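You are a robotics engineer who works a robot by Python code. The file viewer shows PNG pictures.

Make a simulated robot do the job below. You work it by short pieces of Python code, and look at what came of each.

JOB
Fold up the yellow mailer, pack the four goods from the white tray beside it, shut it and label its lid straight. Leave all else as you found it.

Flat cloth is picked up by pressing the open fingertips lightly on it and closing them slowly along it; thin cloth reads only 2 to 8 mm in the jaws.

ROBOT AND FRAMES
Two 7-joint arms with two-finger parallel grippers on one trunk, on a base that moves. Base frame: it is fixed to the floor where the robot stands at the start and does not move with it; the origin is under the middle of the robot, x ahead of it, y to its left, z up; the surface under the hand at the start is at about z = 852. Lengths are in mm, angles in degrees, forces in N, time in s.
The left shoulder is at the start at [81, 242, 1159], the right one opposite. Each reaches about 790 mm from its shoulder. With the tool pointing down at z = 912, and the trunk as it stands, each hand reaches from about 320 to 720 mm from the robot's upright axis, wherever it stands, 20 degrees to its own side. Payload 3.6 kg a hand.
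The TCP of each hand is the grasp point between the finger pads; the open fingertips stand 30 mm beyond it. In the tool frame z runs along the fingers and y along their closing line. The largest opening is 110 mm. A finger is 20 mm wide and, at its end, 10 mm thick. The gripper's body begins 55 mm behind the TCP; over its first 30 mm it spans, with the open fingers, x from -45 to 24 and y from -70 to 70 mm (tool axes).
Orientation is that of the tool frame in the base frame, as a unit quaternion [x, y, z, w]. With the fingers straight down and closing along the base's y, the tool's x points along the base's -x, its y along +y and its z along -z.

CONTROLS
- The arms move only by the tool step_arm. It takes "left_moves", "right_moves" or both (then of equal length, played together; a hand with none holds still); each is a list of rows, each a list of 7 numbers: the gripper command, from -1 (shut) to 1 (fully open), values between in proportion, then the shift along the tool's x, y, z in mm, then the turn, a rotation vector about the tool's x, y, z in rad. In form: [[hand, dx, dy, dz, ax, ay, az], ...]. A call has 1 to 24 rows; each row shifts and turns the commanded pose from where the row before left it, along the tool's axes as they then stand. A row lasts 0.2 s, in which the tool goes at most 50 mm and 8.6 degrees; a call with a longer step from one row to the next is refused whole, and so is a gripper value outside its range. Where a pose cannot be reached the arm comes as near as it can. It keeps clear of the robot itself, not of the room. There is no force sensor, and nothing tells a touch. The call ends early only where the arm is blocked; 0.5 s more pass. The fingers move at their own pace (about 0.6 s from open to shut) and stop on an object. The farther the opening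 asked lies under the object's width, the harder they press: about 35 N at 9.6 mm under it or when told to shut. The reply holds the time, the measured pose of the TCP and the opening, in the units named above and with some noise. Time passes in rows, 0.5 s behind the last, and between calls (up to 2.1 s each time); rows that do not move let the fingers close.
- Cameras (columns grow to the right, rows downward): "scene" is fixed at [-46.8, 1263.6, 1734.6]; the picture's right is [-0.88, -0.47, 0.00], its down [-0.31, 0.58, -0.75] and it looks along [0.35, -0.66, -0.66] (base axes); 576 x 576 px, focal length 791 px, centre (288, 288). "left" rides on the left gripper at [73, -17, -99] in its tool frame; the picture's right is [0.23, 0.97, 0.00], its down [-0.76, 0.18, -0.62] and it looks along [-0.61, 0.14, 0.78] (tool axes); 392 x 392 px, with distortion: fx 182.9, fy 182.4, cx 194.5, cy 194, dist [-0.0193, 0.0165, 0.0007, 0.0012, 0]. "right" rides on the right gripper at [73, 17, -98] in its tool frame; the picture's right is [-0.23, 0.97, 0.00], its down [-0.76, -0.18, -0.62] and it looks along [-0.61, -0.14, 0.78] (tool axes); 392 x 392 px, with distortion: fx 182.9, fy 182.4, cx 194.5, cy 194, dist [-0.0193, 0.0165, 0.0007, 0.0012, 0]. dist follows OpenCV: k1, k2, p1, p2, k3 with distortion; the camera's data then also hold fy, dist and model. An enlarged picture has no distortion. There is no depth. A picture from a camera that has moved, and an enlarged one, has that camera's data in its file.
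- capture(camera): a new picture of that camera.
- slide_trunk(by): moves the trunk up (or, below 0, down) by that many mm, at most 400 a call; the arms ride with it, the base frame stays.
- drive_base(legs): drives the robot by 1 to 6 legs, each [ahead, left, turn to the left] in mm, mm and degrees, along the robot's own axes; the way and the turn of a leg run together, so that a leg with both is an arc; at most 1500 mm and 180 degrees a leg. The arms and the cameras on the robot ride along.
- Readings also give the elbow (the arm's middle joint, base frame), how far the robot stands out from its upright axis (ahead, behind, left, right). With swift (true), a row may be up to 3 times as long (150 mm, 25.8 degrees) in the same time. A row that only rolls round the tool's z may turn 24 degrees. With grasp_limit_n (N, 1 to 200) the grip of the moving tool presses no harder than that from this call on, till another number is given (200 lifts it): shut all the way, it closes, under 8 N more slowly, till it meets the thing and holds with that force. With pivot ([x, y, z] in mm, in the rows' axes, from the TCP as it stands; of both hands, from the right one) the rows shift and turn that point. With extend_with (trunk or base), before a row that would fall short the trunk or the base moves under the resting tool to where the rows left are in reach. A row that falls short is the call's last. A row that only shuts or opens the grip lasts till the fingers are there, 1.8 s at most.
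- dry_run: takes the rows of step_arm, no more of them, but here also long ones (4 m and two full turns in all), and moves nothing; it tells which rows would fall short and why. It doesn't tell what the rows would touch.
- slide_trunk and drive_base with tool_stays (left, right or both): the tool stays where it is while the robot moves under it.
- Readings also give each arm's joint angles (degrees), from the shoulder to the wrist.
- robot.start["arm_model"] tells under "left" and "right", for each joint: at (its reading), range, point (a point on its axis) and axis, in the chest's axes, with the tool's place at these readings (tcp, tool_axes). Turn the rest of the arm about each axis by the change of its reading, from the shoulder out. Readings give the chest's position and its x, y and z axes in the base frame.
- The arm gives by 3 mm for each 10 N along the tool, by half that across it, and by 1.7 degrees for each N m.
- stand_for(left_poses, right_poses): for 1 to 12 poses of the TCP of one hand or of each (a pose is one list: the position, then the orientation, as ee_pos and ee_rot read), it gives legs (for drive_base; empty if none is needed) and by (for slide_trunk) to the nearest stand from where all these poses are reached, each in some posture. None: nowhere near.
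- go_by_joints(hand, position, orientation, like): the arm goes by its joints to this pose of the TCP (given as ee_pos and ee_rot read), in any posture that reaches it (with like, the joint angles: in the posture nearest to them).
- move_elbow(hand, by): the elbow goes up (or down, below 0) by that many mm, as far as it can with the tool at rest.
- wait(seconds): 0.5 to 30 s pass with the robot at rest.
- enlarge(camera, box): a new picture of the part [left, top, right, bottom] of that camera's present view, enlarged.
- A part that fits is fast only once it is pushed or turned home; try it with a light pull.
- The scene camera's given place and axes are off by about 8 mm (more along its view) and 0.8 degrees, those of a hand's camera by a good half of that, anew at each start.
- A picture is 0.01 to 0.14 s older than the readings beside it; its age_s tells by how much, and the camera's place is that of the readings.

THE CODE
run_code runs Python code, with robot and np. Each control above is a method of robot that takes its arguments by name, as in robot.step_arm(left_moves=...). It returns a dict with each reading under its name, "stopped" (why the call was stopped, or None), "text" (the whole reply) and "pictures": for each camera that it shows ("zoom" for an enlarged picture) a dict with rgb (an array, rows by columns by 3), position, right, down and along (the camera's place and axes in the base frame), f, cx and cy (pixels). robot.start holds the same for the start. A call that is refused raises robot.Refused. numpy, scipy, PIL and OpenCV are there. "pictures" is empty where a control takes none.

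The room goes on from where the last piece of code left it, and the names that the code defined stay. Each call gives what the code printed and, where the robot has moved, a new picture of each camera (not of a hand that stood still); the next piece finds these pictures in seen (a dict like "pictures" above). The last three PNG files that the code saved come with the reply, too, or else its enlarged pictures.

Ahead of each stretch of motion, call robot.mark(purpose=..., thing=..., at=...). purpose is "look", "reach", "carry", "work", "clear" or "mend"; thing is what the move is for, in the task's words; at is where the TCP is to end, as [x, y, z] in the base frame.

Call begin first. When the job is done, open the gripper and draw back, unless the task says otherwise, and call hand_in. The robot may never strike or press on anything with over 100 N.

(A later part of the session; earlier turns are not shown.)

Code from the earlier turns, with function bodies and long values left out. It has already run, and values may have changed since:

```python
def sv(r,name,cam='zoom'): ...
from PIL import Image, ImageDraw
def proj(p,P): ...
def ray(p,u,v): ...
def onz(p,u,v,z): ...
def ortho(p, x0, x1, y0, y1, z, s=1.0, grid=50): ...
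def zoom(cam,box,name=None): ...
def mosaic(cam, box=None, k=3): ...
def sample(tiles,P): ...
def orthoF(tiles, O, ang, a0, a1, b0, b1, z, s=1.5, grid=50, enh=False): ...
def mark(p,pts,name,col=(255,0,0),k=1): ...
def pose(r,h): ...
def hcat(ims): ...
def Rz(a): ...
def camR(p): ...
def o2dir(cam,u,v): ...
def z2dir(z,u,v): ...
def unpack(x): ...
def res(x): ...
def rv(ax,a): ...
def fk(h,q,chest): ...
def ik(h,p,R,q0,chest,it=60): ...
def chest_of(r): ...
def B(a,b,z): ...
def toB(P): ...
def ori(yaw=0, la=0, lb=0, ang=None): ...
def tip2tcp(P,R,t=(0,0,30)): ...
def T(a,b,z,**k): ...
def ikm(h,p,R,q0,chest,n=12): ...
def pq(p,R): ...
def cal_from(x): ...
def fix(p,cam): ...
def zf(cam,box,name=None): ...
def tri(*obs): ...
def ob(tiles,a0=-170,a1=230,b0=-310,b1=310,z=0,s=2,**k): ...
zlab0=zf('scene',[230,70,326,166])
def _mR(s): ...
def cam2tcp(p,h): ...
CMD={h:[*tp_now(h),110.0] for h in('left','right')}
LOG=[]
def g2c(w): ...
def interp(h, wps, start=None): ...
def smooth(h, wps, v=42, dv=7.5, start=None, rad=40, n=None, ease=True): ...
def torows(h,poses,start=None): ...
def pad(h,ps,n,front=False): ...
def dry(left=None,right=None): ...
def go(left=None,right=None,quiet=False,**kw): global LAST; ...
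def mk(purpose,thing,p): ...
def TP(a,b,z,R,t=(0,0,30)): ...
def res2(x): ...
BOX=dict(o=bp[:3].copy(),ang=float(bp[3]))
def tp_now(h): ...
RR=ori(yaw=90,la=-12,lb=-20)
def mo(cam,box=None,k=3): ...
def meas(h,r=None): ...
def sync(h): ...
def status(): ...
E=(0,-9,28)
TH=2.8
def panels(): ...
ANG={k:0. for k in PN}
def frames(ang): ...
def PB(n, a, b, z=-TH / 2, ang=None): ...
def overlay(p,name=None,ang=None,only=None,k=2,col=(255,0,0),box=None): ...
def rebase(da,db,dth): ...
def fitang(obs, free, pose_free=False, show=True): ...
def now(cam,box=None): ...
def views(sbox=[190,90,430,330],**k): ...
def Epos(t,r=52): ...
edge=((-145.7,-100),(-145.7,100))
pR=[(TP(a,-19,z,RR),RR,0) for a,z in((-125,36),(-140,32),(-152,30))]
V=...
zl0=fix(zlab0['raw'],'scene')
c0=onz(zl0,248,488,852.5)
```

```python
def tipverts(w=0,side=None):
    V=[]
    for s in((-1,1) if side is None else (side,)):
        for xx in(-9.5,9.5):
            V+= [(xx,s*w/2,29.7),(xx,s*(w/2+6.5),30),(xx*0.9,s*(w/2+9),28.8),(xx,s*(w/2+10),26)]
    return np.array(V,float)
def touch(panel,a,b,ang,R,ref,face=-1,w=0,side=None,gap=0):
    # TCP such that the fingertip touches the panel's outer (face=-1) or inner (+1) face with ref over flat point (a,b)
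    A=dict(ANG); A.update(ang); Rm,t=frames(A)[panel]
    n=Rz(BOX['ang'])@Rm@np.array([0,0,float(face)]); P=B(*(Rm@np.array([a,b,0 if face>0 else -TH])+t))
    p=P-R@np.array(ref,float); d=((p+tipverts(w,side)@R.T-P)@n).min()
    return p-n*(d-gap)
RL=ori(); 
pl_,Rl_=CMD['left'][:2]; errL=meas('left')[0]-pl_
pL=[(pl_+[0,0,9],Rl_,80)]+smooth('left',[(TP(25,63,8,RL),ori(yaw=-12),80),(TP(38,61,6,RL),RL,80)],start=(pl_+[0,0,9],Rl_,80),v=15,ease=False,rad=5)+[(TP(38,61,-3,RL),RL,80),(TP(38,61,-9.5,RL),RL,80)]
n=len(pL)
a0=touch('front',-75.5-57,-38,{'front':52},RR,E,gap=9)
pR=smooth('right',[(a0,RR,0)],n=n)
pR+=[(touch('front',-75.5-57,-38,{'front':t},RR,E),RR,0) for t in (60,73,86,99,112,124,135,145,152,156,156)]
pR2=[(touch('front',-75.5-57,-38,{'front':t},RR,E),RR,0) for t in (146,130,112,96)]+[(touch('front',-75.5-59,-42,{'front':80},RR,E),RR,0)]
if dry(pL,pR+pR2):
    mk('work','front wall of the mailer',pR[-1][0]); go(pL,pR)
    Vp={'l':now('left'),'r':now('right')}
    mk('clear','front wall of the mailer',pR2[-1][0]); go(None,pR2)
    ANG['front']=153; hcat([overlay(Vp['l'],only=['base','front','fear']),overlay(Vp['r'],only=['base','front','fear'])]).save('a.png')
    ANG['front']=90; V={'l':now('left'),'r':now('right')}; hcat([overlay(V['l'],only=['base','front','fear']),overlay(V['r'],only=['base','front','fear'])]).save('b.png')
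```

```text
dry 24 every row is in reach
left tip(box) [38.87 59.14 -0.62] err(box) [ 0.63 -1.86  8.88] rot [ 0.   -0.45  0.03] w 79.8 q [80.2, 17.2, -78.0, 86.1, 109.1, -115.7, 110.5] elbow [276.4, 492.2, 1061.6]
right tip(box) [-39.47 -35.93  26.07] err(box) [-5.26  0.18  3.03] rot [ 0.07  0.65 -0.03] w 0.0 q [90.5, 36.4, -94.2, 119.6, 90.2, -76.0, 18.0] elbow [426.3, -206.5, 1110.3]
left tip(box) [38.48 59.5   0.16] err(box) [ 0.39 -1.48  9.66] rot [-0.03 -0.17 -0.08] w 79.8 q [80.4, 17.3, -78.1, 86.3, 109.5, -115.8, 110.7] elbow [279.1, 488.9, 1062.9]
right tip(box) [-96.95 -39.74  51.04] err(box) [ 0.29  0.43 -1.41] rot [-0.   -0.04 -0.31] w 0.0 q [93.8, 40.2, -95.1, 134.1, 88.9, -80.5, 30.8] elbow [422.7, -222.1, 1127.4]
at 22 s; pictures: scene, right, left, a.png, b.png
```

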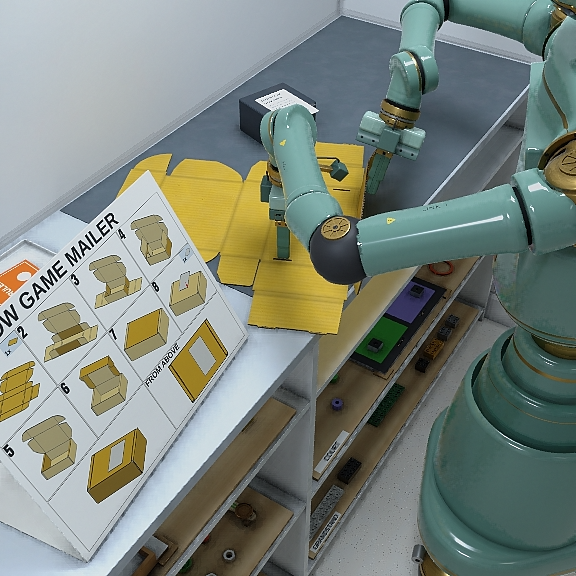

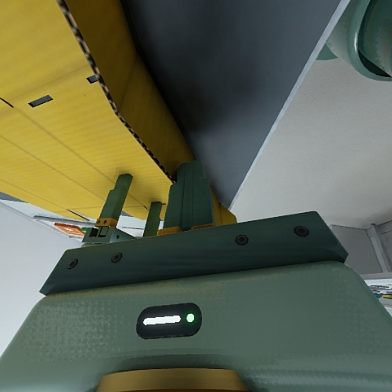

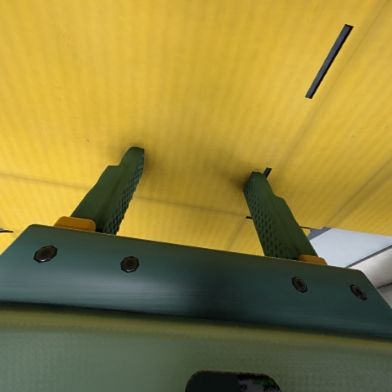

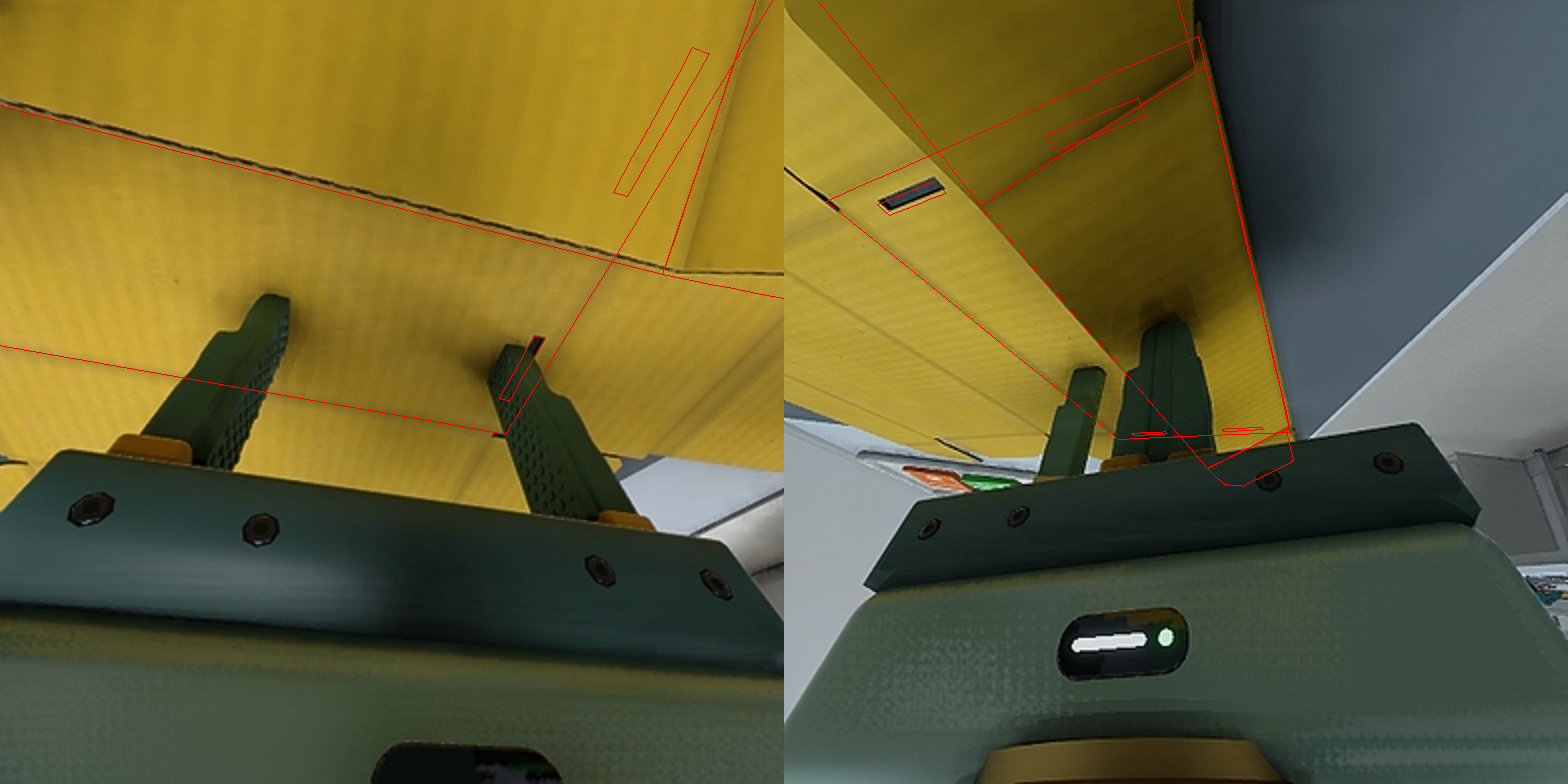

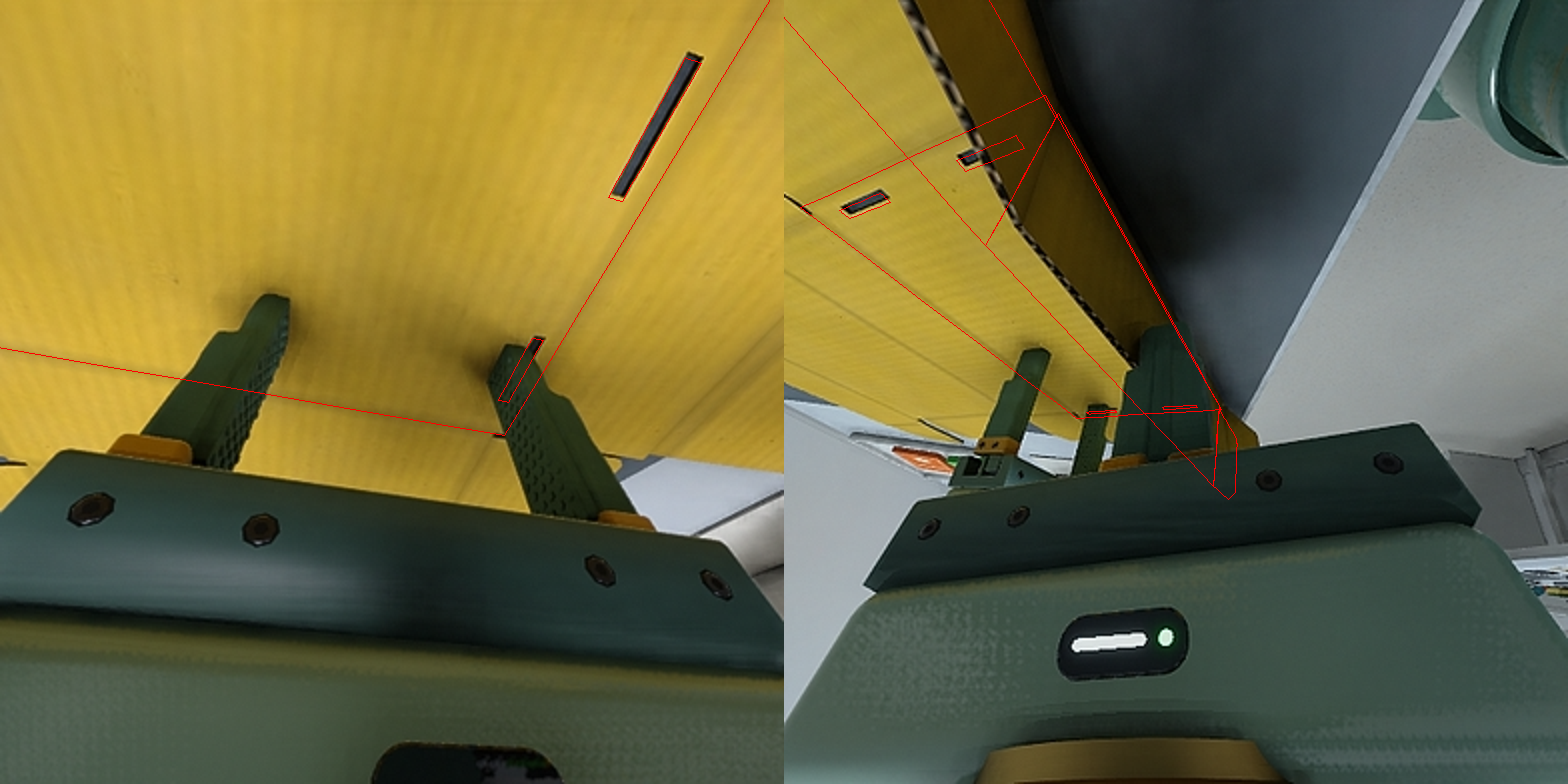

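```python
eR=((-145.7,-114.3),(-143.4,-161.5)); eL=((-145.7,114.3),(-143.4,161.5))
fitang([(Vp['r'],'front',edge,(985-784)/2,210/2),(Vp['r'],'front',edge,(1100-784)/2,343/2),(Vp['r'],'fearR',eR,(830-784)/2,63/2),(Vp['l'],'fearL',eL,780/2,273/2)],['front','fearR','fearL'])
fitang([(V['r'],'front',edge,(1025-784)/2,232/2),(V['r'],'front',edge,(1135-784)/2,360/2),(V['r'],'fearR',eR,(960-784)/2,110/2)],['front','fearR'])
pR=smooth('right',[(TP(-125,-45,58,RR),RR,0),(TP(-140,-110,100,RR),RR,0)],v=30)
if dry(None,pR):
    mk('reach','front right ear of the mailer',pR[-1][0]); go(None,pR)
    V=views([250,100,420,340],only=['base','front','fear'])
```

```text
{'front': np.float64(120.8), 'fearR': np.float64(29.2), 'fearL': np.float64(-106.0)} max res 0.1 {'o': array([460.13, 212.81, 855.3 ]), 'ang': 20.02573879510549}
{'front': np.float64(78.6), 'fearR': np.float64(-9.2)} max res 0.9 {'o': array([460.13, 212.81, 855.3 ]), 'ang': 20.02573879510549}
dry 6 right hand would fall short: row 4, 5 (row 4: joint 4 at its end (1 is at the shoulder); short by 11.0 mm and 0.0 degrees; the last pose is in reach with the trunk moved by 50.0 mm; with extend_with the robot looks for a place from which the rows are in reach)
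at 22 s; pictures: scene
```

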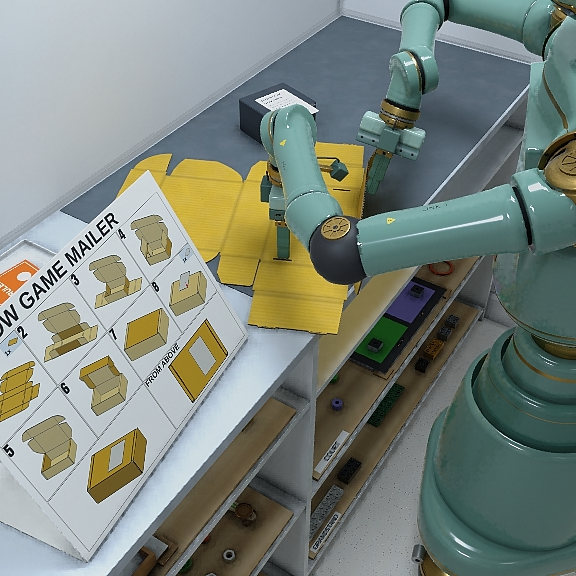

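```python
ANG.update(front=153,fearR=-10,fearL=-10)
fitang([(Vp['r'],'front',edge,(985-784)/2,210/2),(Vp['r'],'front',edge,(1100-784)/2,343/2),(Vp['l'],'front',edge,200,205/2),(Vp['r'],'fearR',eR,(830-784)/2,63/2),(Vp['l'],'fearL',eL,780/2,273/2)],['front','fearR','fearL'])
pR=[(TP(-108,-40,47,RR),RR,0),(TP(-120,-40,44,RR),RR,0)]
if dry(None,pR):
    mk('clear','front wall of the mailer',pR[-1][0]); go(None,pR)
    ANG.update(front=72,fearR=-9,fearL=-9)
    V={'s':now('scene',[280,120,400,320]),'r':now('right')}; hcat([overlay(V['s'],only=['base','front','fear']),overlay(V['r'],only=['base','front','fear'])]).save('b.png')
```

```text
{'front': np.float64(152.9), 'fearR': np.float64(-29.3), 'fearL': np.float64(-60.1)} max res 0.5 {'o': array([460.13, 212.81, 855.3 ]), 'ang': 20.02573879510549}
dry 2 every row is in reach
left tip(box) [38.62 59.59  0.11] err(box) [ 0.52 -1.39  9.61] rot [-0.03 -0.17 -0.08] w 79.8 q [80.4, 17.3, -78.1, 86.2, 109.5, -115.8, 110.7] elbow [279.1, 488.9, 1062.9]
right tip(box) [-119.56  -39.39   43.96] err(box) [ 0.38  0.61 -0.06] rot [ 0.05 -0.04 -0.2 ] w 0.0 q [92.7, 40.5, -96.5, 138.3, 85.8, -81.7, 35.3] elbow [420.2, -223.5, 1120.5]
at 22 s; pictures: scene, right, b.png
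```

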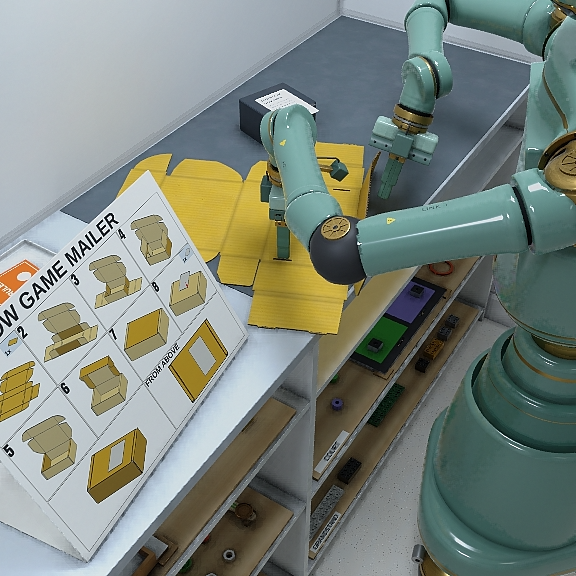

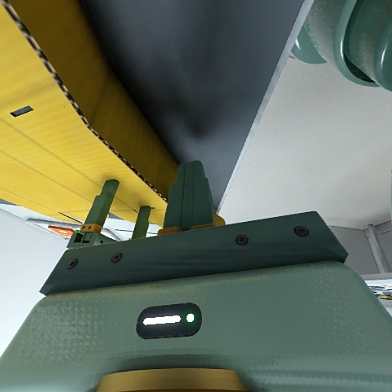

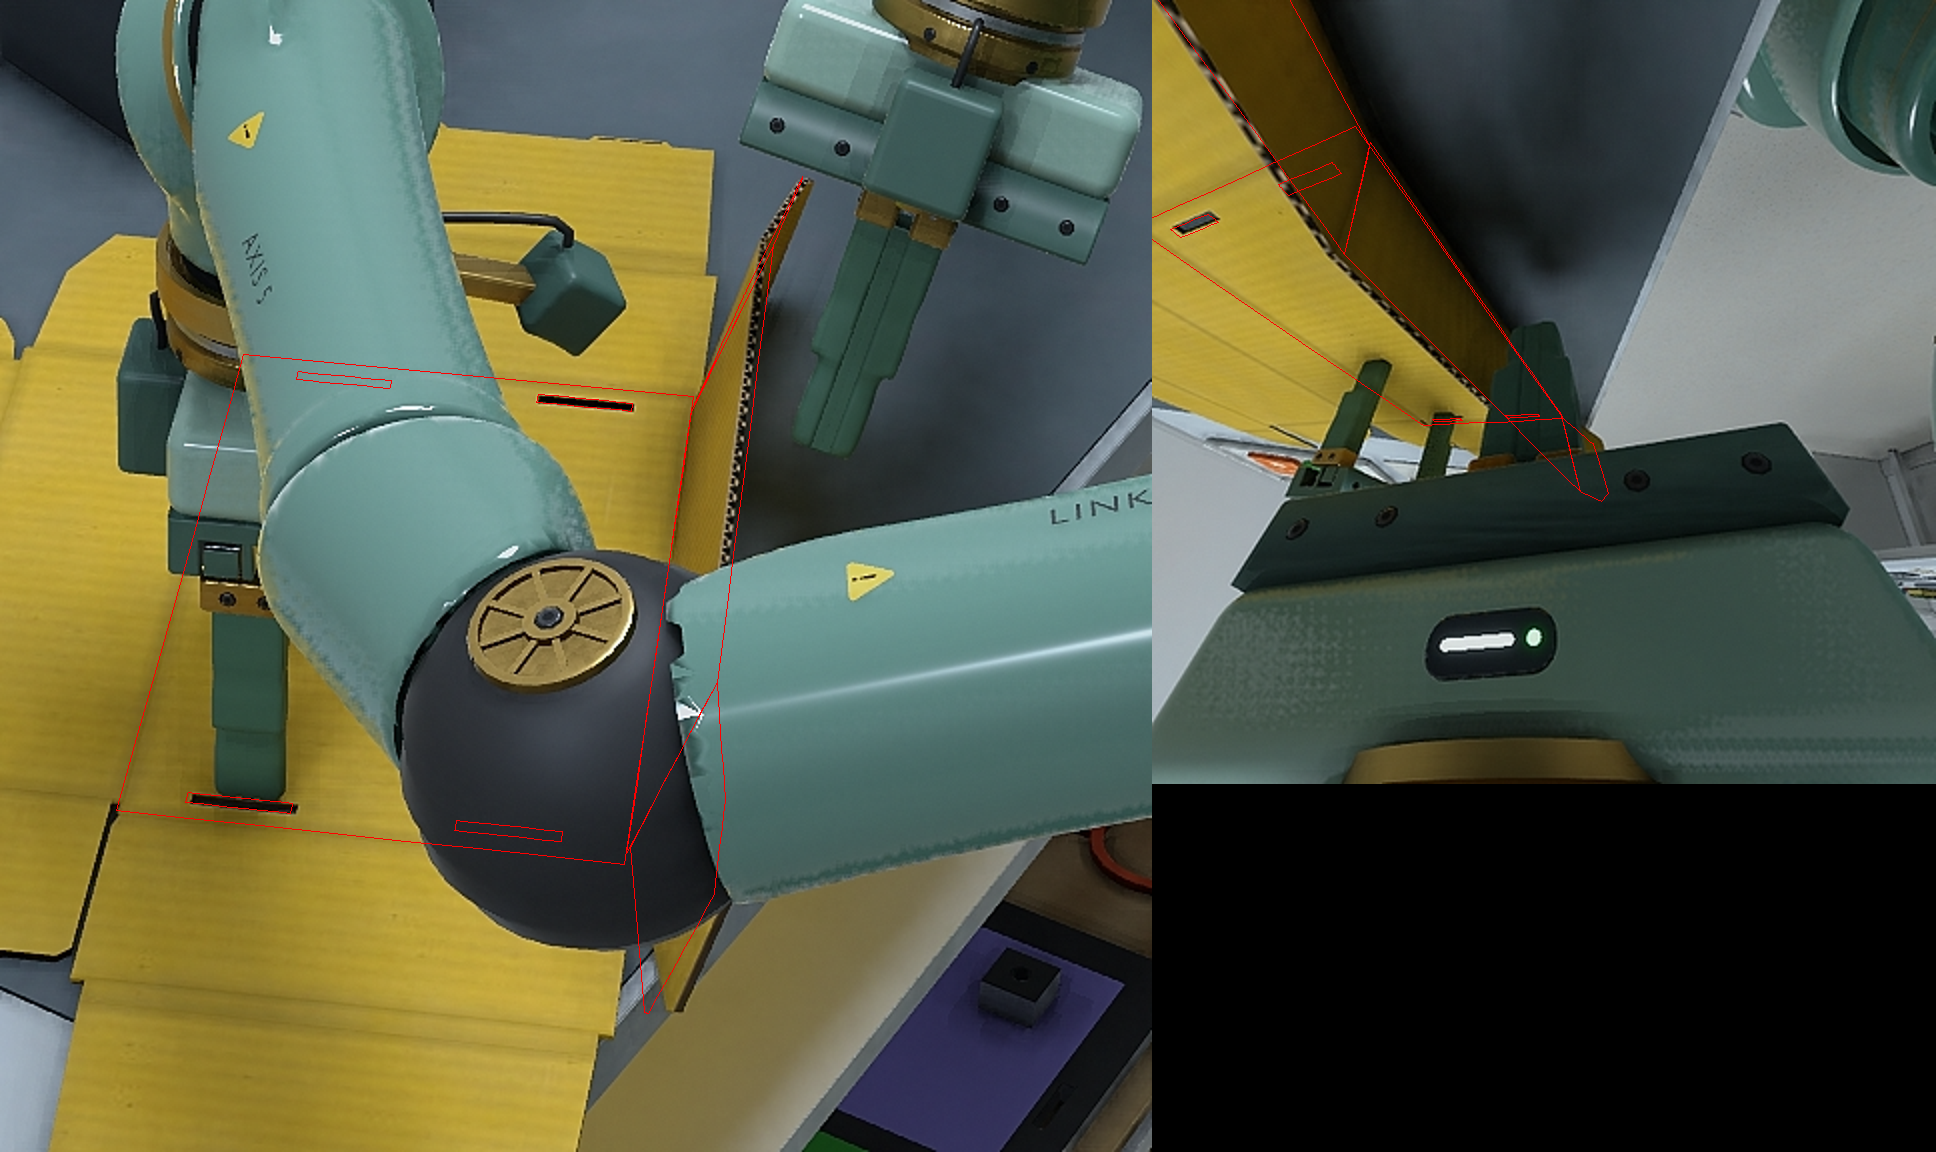

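```python
ANG.update(front=72.5,fearR=-9,fearL=-22)
def earpath(s,Rr,w,phis,r0=48):
    out=[]; ydir=(Rr@[0,1,0])@Rz(BOX['ang']); I=(0,np.sign(ydir[0])*(w/2+5),22)
    for ph in np.radians(phis):
        out.append((TP(-89+r0*np.sin(ph),s*(114.3+r0*np.cos(ph)),45+0.25*r0*np.sin(ph),Rr,I),Rr,w))
    return out
for la in (-8,0,6):
    Re0=ori(yaw=90,la=la,lb=-5); Re=ori(yaw=90,la=-10,lb=-6)
    st=earpath(-1,Re0,30,[-42])[0]
    pR=smooth('right',[(TP(-124,-90,46,Re0),Re0,0),st],v=32,ease=False,rad=10)
    pR+=earpath(-1,Re0,30,[-20])+earpath(-1,Re0,48,[0])
    for ph,f in((22,.25),(45,.5),(68,.75),(90,1),(110,1),(128,1)):
        pR+=earpath(-1,ori(yaw=90,la=la+(-10-la)*f,lb=-6),64,[ph])
    pc=TP(-84,-71,46,Re,(0,0,22))
    pR+=[(pc+Rz(BOX['ang'])@[-3,0,0],Re,60),(pc,Re,30),(pc,Re,3),(pc,Re,3)]
    if dry(None,pR): break
print(la)
```

```text
dry 17 every row is in reach
-8
at 22 s; pictures: scene
```

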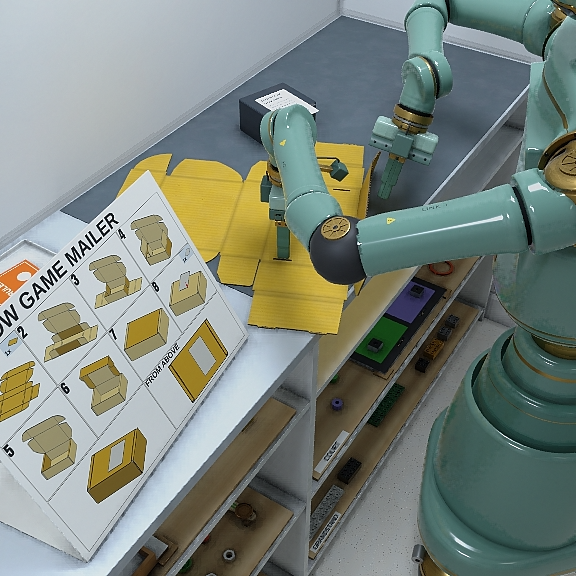

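```python
mk('work','front right ear of the mailer',pR[-1][0]); go(None,pR)
ANG.update(front=80,fearR=172)
V={'s':now('scene',[290,130,400,240]),'r':now('right')}; hcat([overlay(V['s'],only=['front','fear'],k=1),overlay(V['r'],only=['front','fear'])]).save('b.png')
```

```text
left tip(box) [38.41 59.59  0.11] err(box) [ 0.36 -1.4   9.61] rot [-0.02 -0.09 -0.09] w 79.8 q [80.4, 17.3, -78.1, 86.3, 109.6, -115.9, 110.8] elbow [279.1, 488.9, 1062.9]
right tip(box) [-80.83 -70.79  37.47] err(box) [ 1.56 -0.71 -0.75] rot [ 0.21 -0.42 -0.18] w 9.5 q [99.3, 35.5, -100.1, 127.1, 99.3, -89.6, 24.7] elbow [431.2, -199.9, 1152.3]
at 27 s; pictures: scene, right, b.png
```

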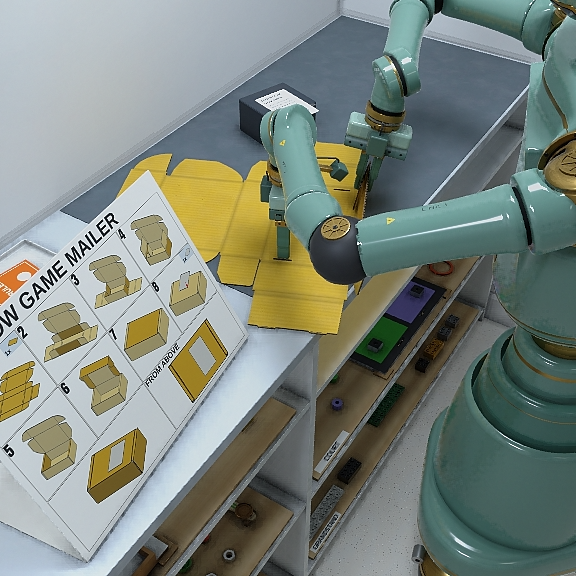

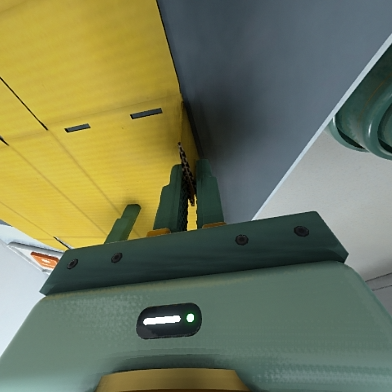

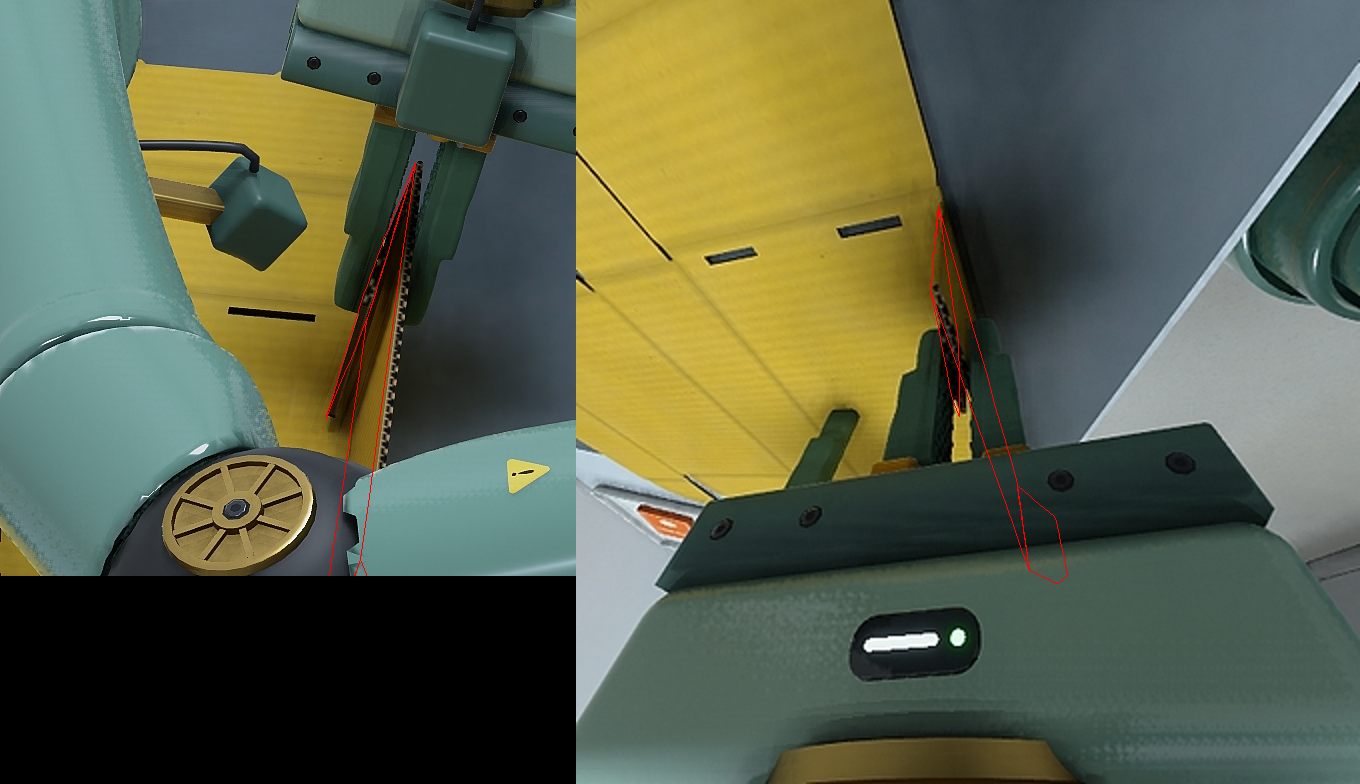

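```python
pR=[(pc,Re,30),(pc+Rz(BOX['ang'])@[-2,-4,0],Re,64)]+earpath(-1,Re,64,[118,92,66,48])
Rs=ori(yaw=60,la=0,lb=-8)
pR+=smooth('right',[(TP(-85,-165,85,Re),Re,64),(TP(-70,-175,115,Rs),Rs,64)],start=pR[-1],v=35,ease=False,rad=15)
if dry(None,pR):
    mk('clear','front right ear of the mailer',pR[-1][0]); go(None,pR)
    ANG.update(front=72.5,fearR=75)
    V={'s':now('scene',[290,130,400,240]),'r':now('right')}; hcat([overlay(V['s'],only=['front','fear'],k=1),overlay(V['r'],only=['front','fear','base'])]).save('b.png')
```

```text
dry 12 every row is in reach
left tip(box) [38.38 59.44  0.15] err(box) [ 0.33 -1.55  9.65] rot [-0.02 -0.11 -0.09] w 79.8 q [80.4, 17.3, -78.1, 86.3, 109.5, -115.8, 110.7] elbow [279.1, 488.9, 1062.9]
right tip(box) [ -68.83 -175.64  113.88] err(box) [ 1.16 -0.77 -1.14] rot [ 0.25 -0.06  0.24] w 63.7 q [112.2, 52.6, -99.4, 119.3, 129.7, -95.3, 28.0] elbow [390.5, -284.0, 1200.6]
at 30 s; pictures: scene, right, b.png
```

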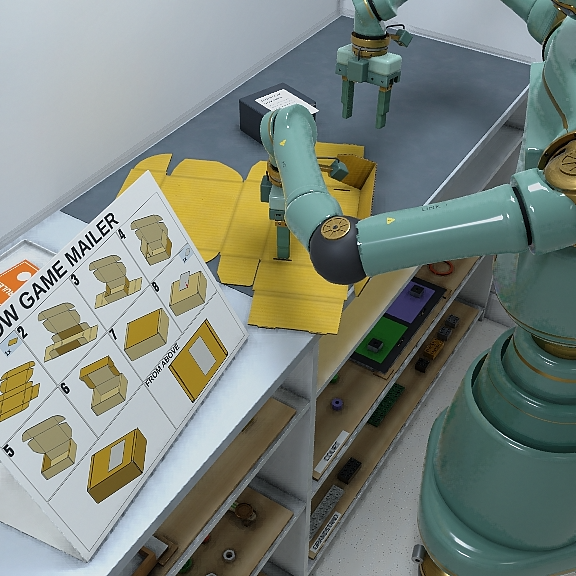

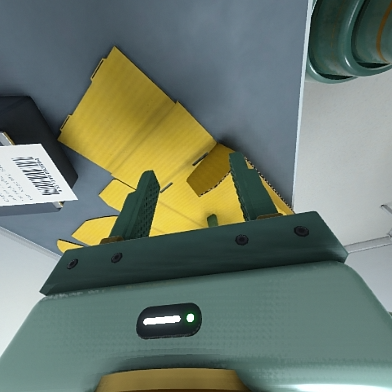

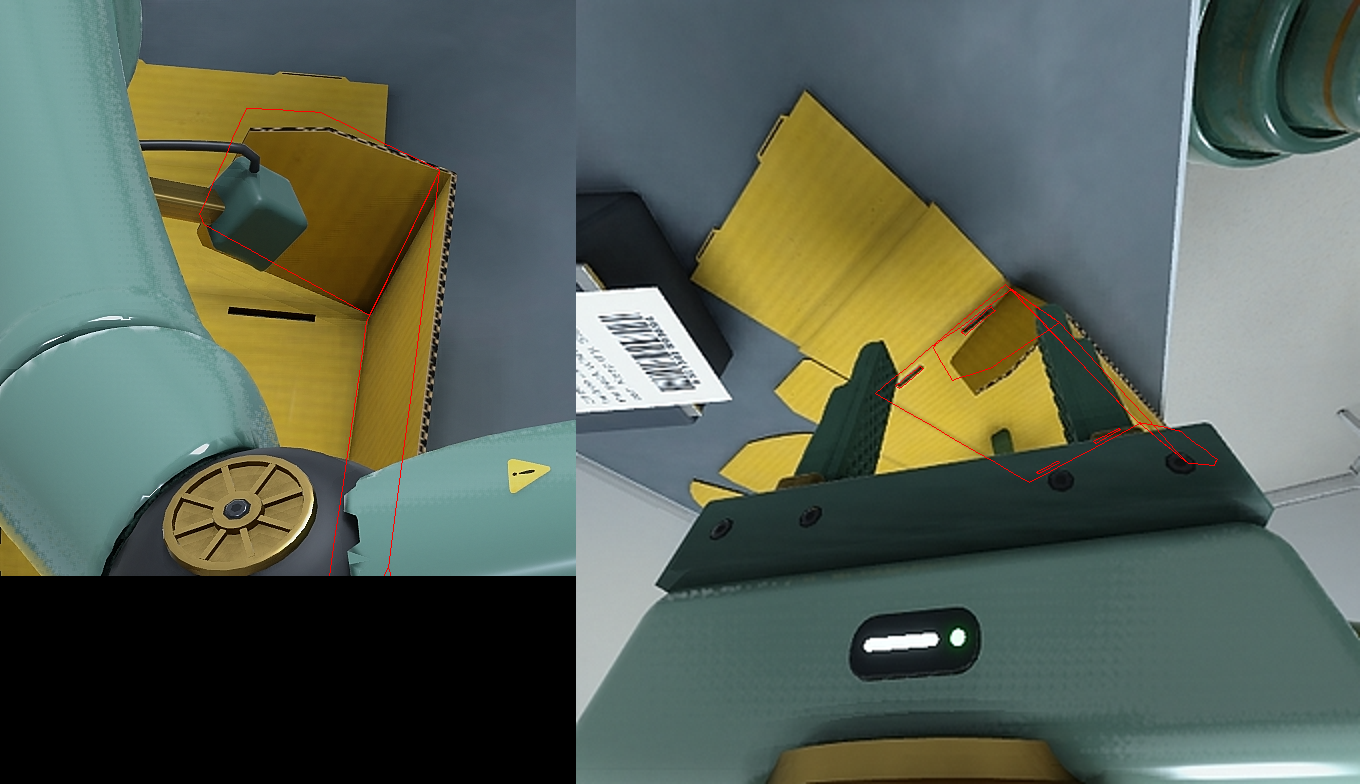

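```python
fitang([(V['s'],'fearR',(-130.7,-186.4),250,130),(V['s'],'fearR',(-143.4,-161.5),328,129),(V['s'],'front',(-145.7,-114.3),453,174),(V['s'],'front',edge,424,452),(V['r'],'fearR',(-130.7,-186.4),(976-576)/2,392/2)],['front','fearR'])
zlab1=now('right',[0,90,130,220]); Image.fromarray(zlab1['rgb']).save('a.png')
newB=dict(o=np.array([427,213,BOX['o'][2]]),ang=8.5)
def carry(h,b0,b1,n):
    p,R,w=CMD[h]; loc=Rz(b0['ang']).T@(p-b0['o']); out=[]
    ts=np.linspace(0,1,n+1)[1:]; ts=ts*ts*(3-2*ts)*0.6+ts*0.4
    for t in ts:
        an=b0['ang']+(b1['ang']-b0['ang'])*t; o=b0['o']+(b1['o']-b0['o'])*t
        out.append((o+Rz(an)@loc,Rz(an-b0['ang'])@R,w))
    return out
pL=carry('left',BOX,newB,6)
if dry(pL):
    mk('carry','yellow mailer, clear of the label',pL[-1][0]); go(pL); BOX.update(newB)
    V={'s':now('scene',[130,100,430,400]),'r':now('right'),'l':now('left')}; overlay(V['s'],'c.png'); hcat([overlay(V['l']),overlay(V['r'])]).save('b.png')
```

```text
{'front': np.float64(68.3), 'fearR': np.float64(89.5)} max res 2.5 {'o': array([460.13, 212.81, 855.3 ]), 'ang': 20.02573879510549}
dry 6 every row is in reach
left tip(box) [22.1  61.81  0.26] err(box) [ 3.47 -1.81  9.76] rot [-0.14 -0.53  0.12] w 79.8 q [79.4, 19.0, -78.0, 91.6, 109.5, -116.8, 103.2] elbow [271.2, 498.8, 1056.4]
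right tip(box) [ -68.73 -175.94  113.63] err(box) [ 1.26 -1.08 -1.39] rot [ 0.27 -0.05  0.21] w 63.7 q [112.2, 52.6, -99.4, 119.4, 129.7, -95.3, 28.1] elbow [390.5, -284.0, 1200.6]
at 32 s; pictures: scene, left, a.png, c.png, b.png
```

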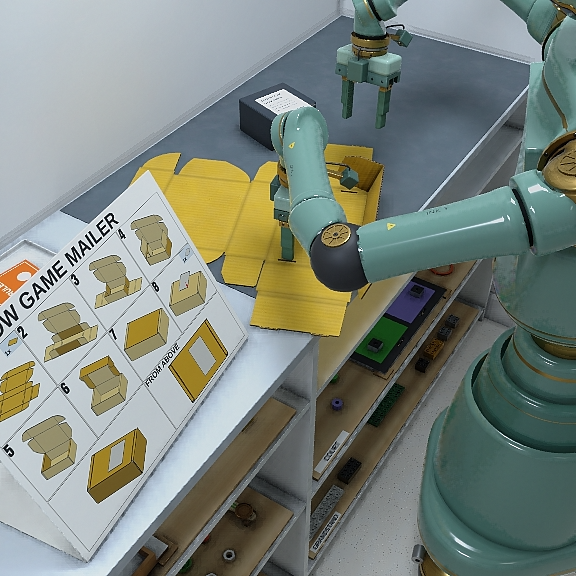

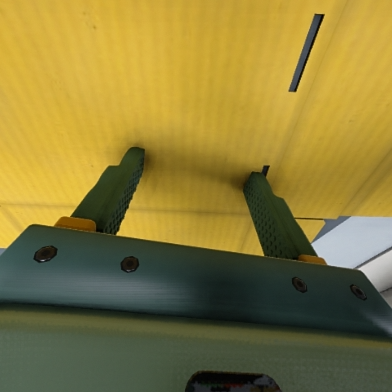

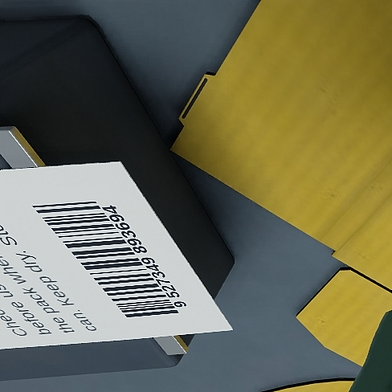

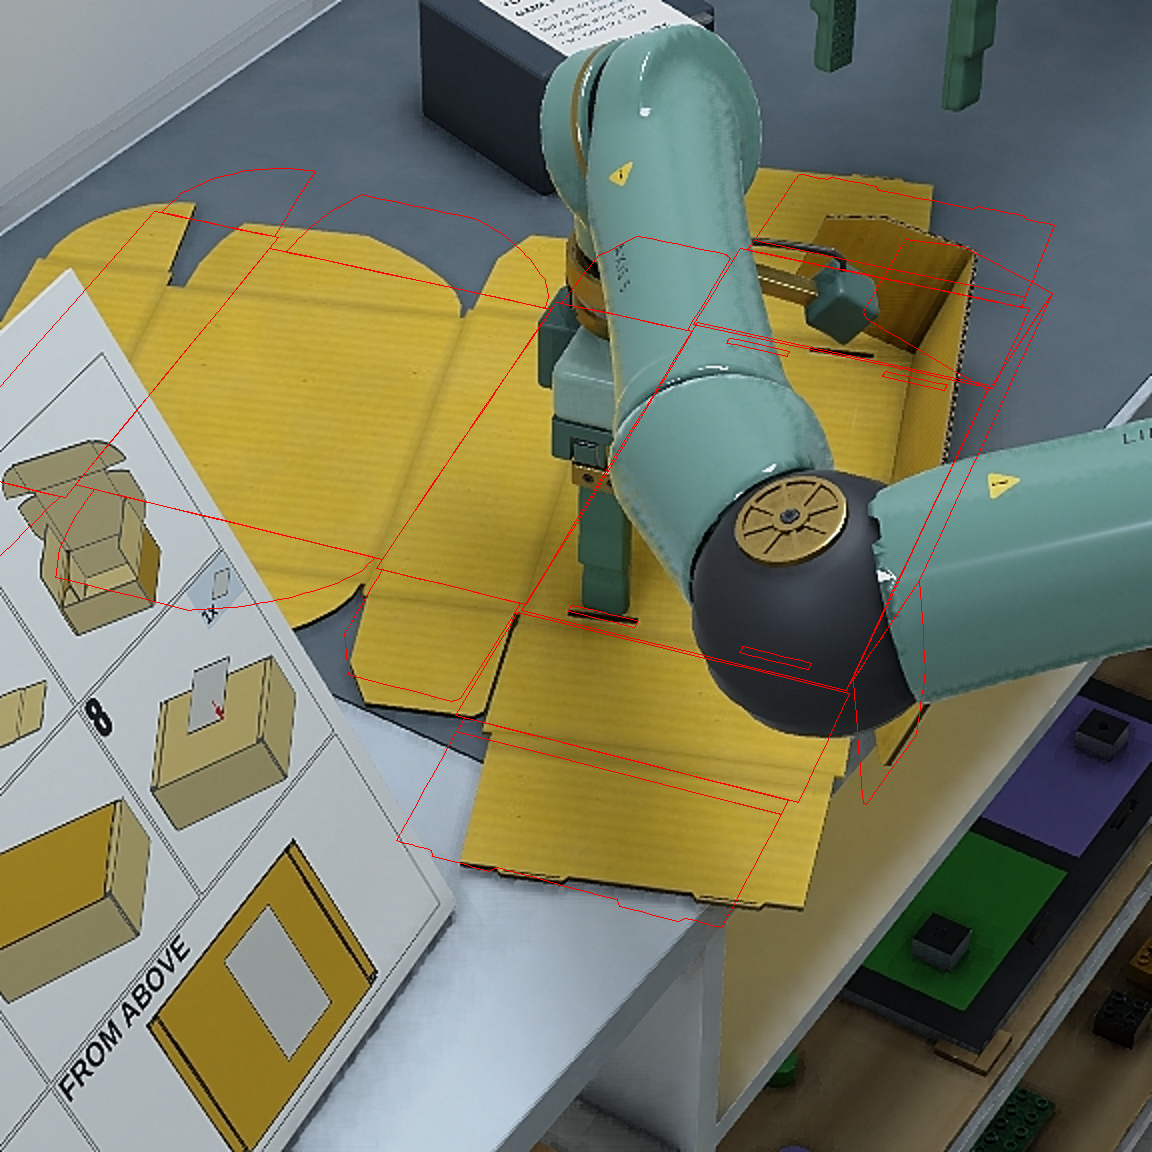

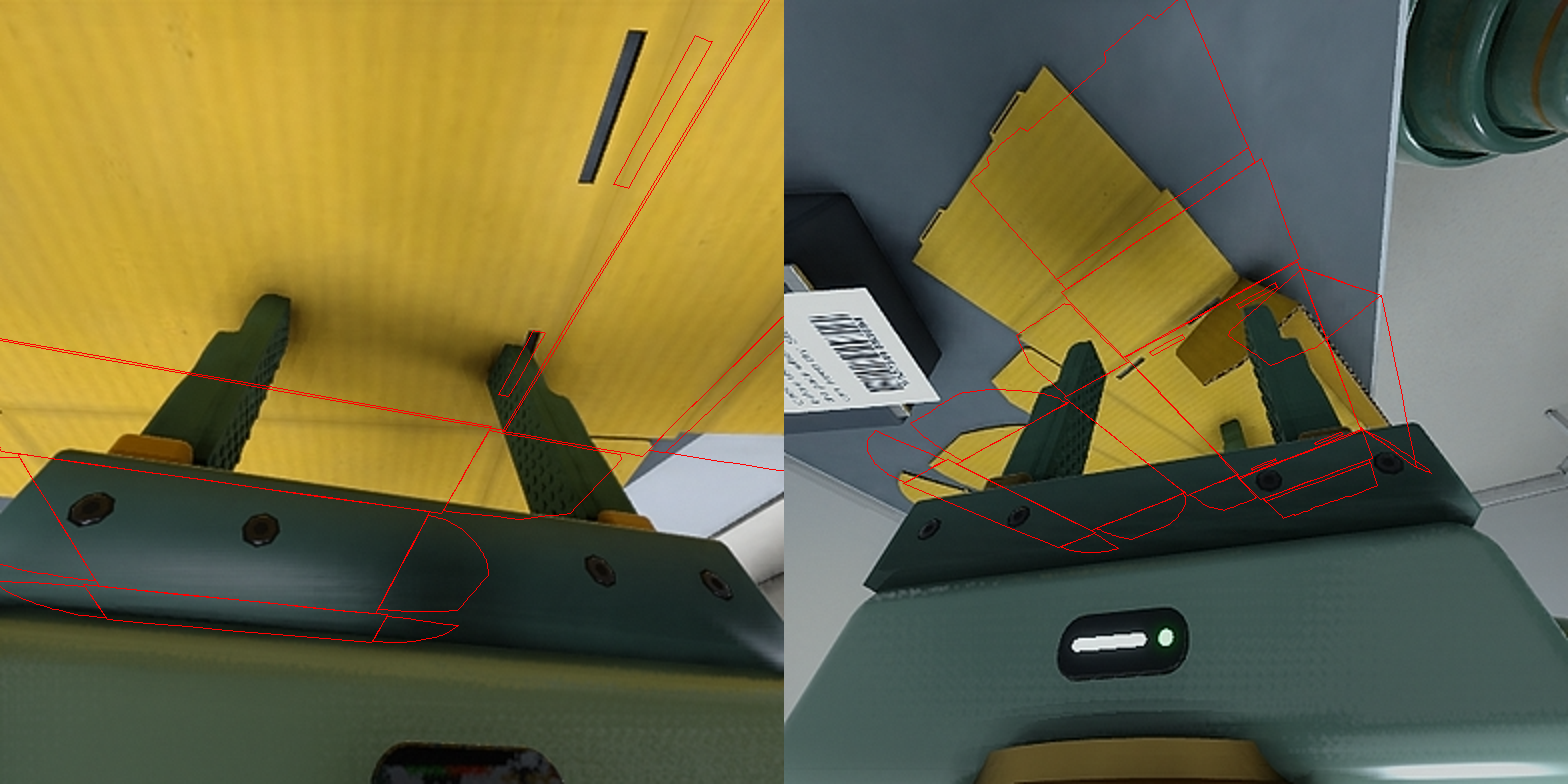

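```python
BOX.update(o=np.array([448,213,855.3]),ang=17.)
l_,r_,s_=V['l'],V['r'],V['s']
obs=[(l_,'base',(-56,111.3,0),638/2,31/2),(l_,'base',(-24.5,111.3,0),587/2,183/2),(r_,'innerR',(-70.3,-274.4,0),(1044-784)/2,67/2),(r_,'innerR',(70.3,-274.4,0),(914-784)/2,260/2),
(s_,'innerL',(70.3,274.4,0),462/2,862/2),(s_,'innerL',(-70.3,274.4,0),803/2,905/2),(s_,'cherryR',(313.5,-184,0),195/2,203/2),
(s_,'fearR',(-130.7,-186.4),828/2,217/2),(s_,'fearR',(-143.4,-161.5),886/2,217/2),(s_,'front',(-145.7,-114.3),975/2,250/2),(s_,'front',edge,950/2,455/2),(r_,'fearR',(-130.7,-186.4),(1205-784)/2,384/2),(r_,'front',edge,(1375-784)/2,407/2),(s_,'fearL',(-82,186.4),886/2,763/2)]
fitang(obs,['front','fearR','fearL'],True)
print(tri((zl0,534,245),(zlab1,120,162)),tri((zl0,359,317),(zlab1,233,330)))
LAB=[tri((zl0,534,245),(zlab1,120,162))[0],tri((zl0,359,317),(zlab1,233,330))[0]]
print([toB(p) for p in LAB],toB([418,517,852]),toB(c0))
z=now('right',[150,130,320,230]); overlay(z,'a.png',only=['front','fear','base'])
```

```text
{'front': np.float64(69.2), 'fearR': np.float64(89.8), 'fearL': np.float64(-13.3), 'da': np.float64(-1.5), 'db': np.float64(-2.1), 'dth': np.float64(1.6)} max res 2.2 {'o': array([447.2 , 210.54, 855.3 ]), 'ang': np.float64(18.576966452110142)}
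(array([579.65, -39.08, 926.12]), [0.2, 0.2]) (array([607.99,  31.27, 926.05]), [0.1, 0.1])
[array([  46.03, -278.8 ,   70.82]), array([  95.3 , -221.15,   70.75])] [ 69.95 299.8   -3.3 ] [ 133.88 -227.34   -2.8 ]
at 32 s; pictures: a.png
```

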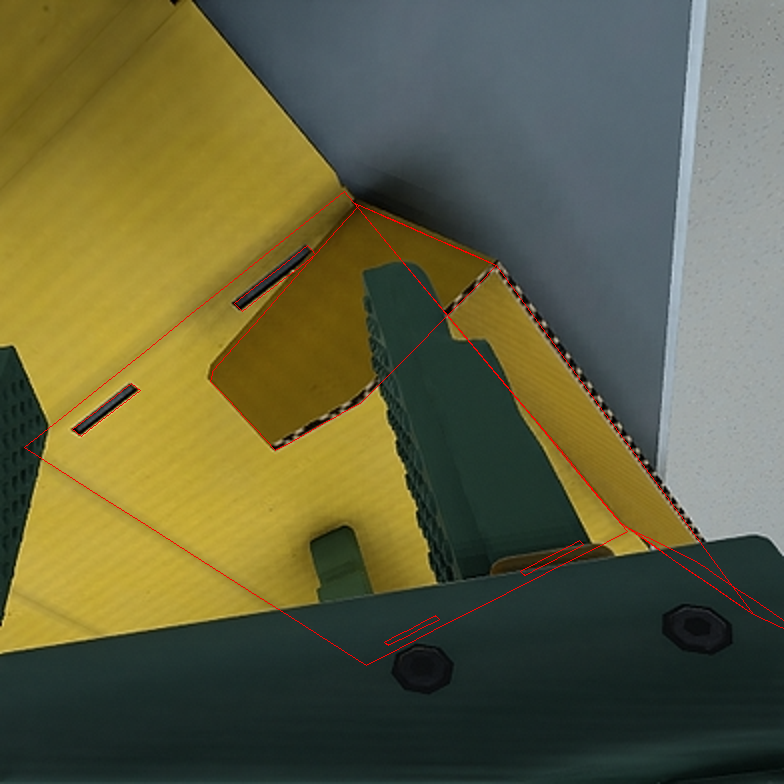

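```python
sync('right')
Rg=ori(yaw=90,la=-12,lb=-6)
pg=TP(-75.5-48*np.cos(np.radians(78)),-55,-1.4+48*np.sin(np.radians(78)),Rg,(0,0,28))
pR=smooth('right',[(pg+Rg@[0,4,-52],Rg,44),(pg+Rg@[0,2,0],Rg,44)],v=38,rad=20)+[(pg,Rg,0),(pg,Rg,0)]
newB=dict(o=np.array([429,211,BOX['o'][2]]),ang=9.0)
if dry(None,pR):
    mk('reach','front wall of the mailer',pR[-1][0]); go(None,pR)
    up=TP(*(toB(meas('left')[0])[:2]),6,CMD['left'][1]); 
    pR=[tuple(CMD['right'])]*2+carry('right',BOX,newB,6)
    old=dict(BOX); BOX.update(newB); RL=ori()
    pL=[(up,CMD['left'][1],80)]*2+interp('left',[(TP(42,55,6,RL),RL,80,4,2.0)],start=(up,CMD['left'][1],80))
    pL=pad('left',pL,max(len(pL),len(pR)))
    if dry(pL,pR):
        mk('carry','yellow mailer, clear of the label',pR[-1][0]); go(pL,pR)
        ANG['front']=78
        V={'s':now('scene',[130,100,430,400]),'r':now('right'),'l':now('left')}; overlay(V['s'],'c.png'); hcat([overlay(V['l']),overlay(V['r'])]).save('b.png')
    else: BOX.update(old)
```

```text
dry 10 every row is in reach
left tip(box) [33.17 60.46 -0.  ] err(box) [ 3.22 -1.68  9.5 ] rot [-0.08 -0.43  0.03] w 79.9 q [79.4, 18.9, -78.1, 91.5, 109.6, -116.9, 103.2] elbow [274.2, 499.7, 1056.8]
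right tip(box) [-85.37 -53.54  43.49] err(box) [-0.24  1.17 -0.11] rot [0.11 0.09 0.31] w 1.9 q [101.9, 31.1, -102.0, 130.6, 98.2, -90.4, 34.4] elbow [434.1, -172.3, 1164.1]
dry 8 every row is in reach
left tip(box) [41.75 53.57  8.99] err(box) [-0.2  -1.41  2.99] rot [-0.04  0.09 -0.2 ] w 80.2 q [80.4, 17.4, -77.6, 90.4, 111.5, -118.4, 104.7] elbow [277.3, 493.1, 1064.5]
right tip(box) [-85.04 -53.59  44.1 ] err(box) [-0.05  1.16  0.47] rot [ 0.05 -0.17  0.15] w 1.9 q [104.7, 23.7, -104.5, 133.2, 98.5, -92.9, 55.1] elbow [440.1, -134.5, 1177.6]
at 37 s; pictures: scene, right, left, c.png, b.png
```

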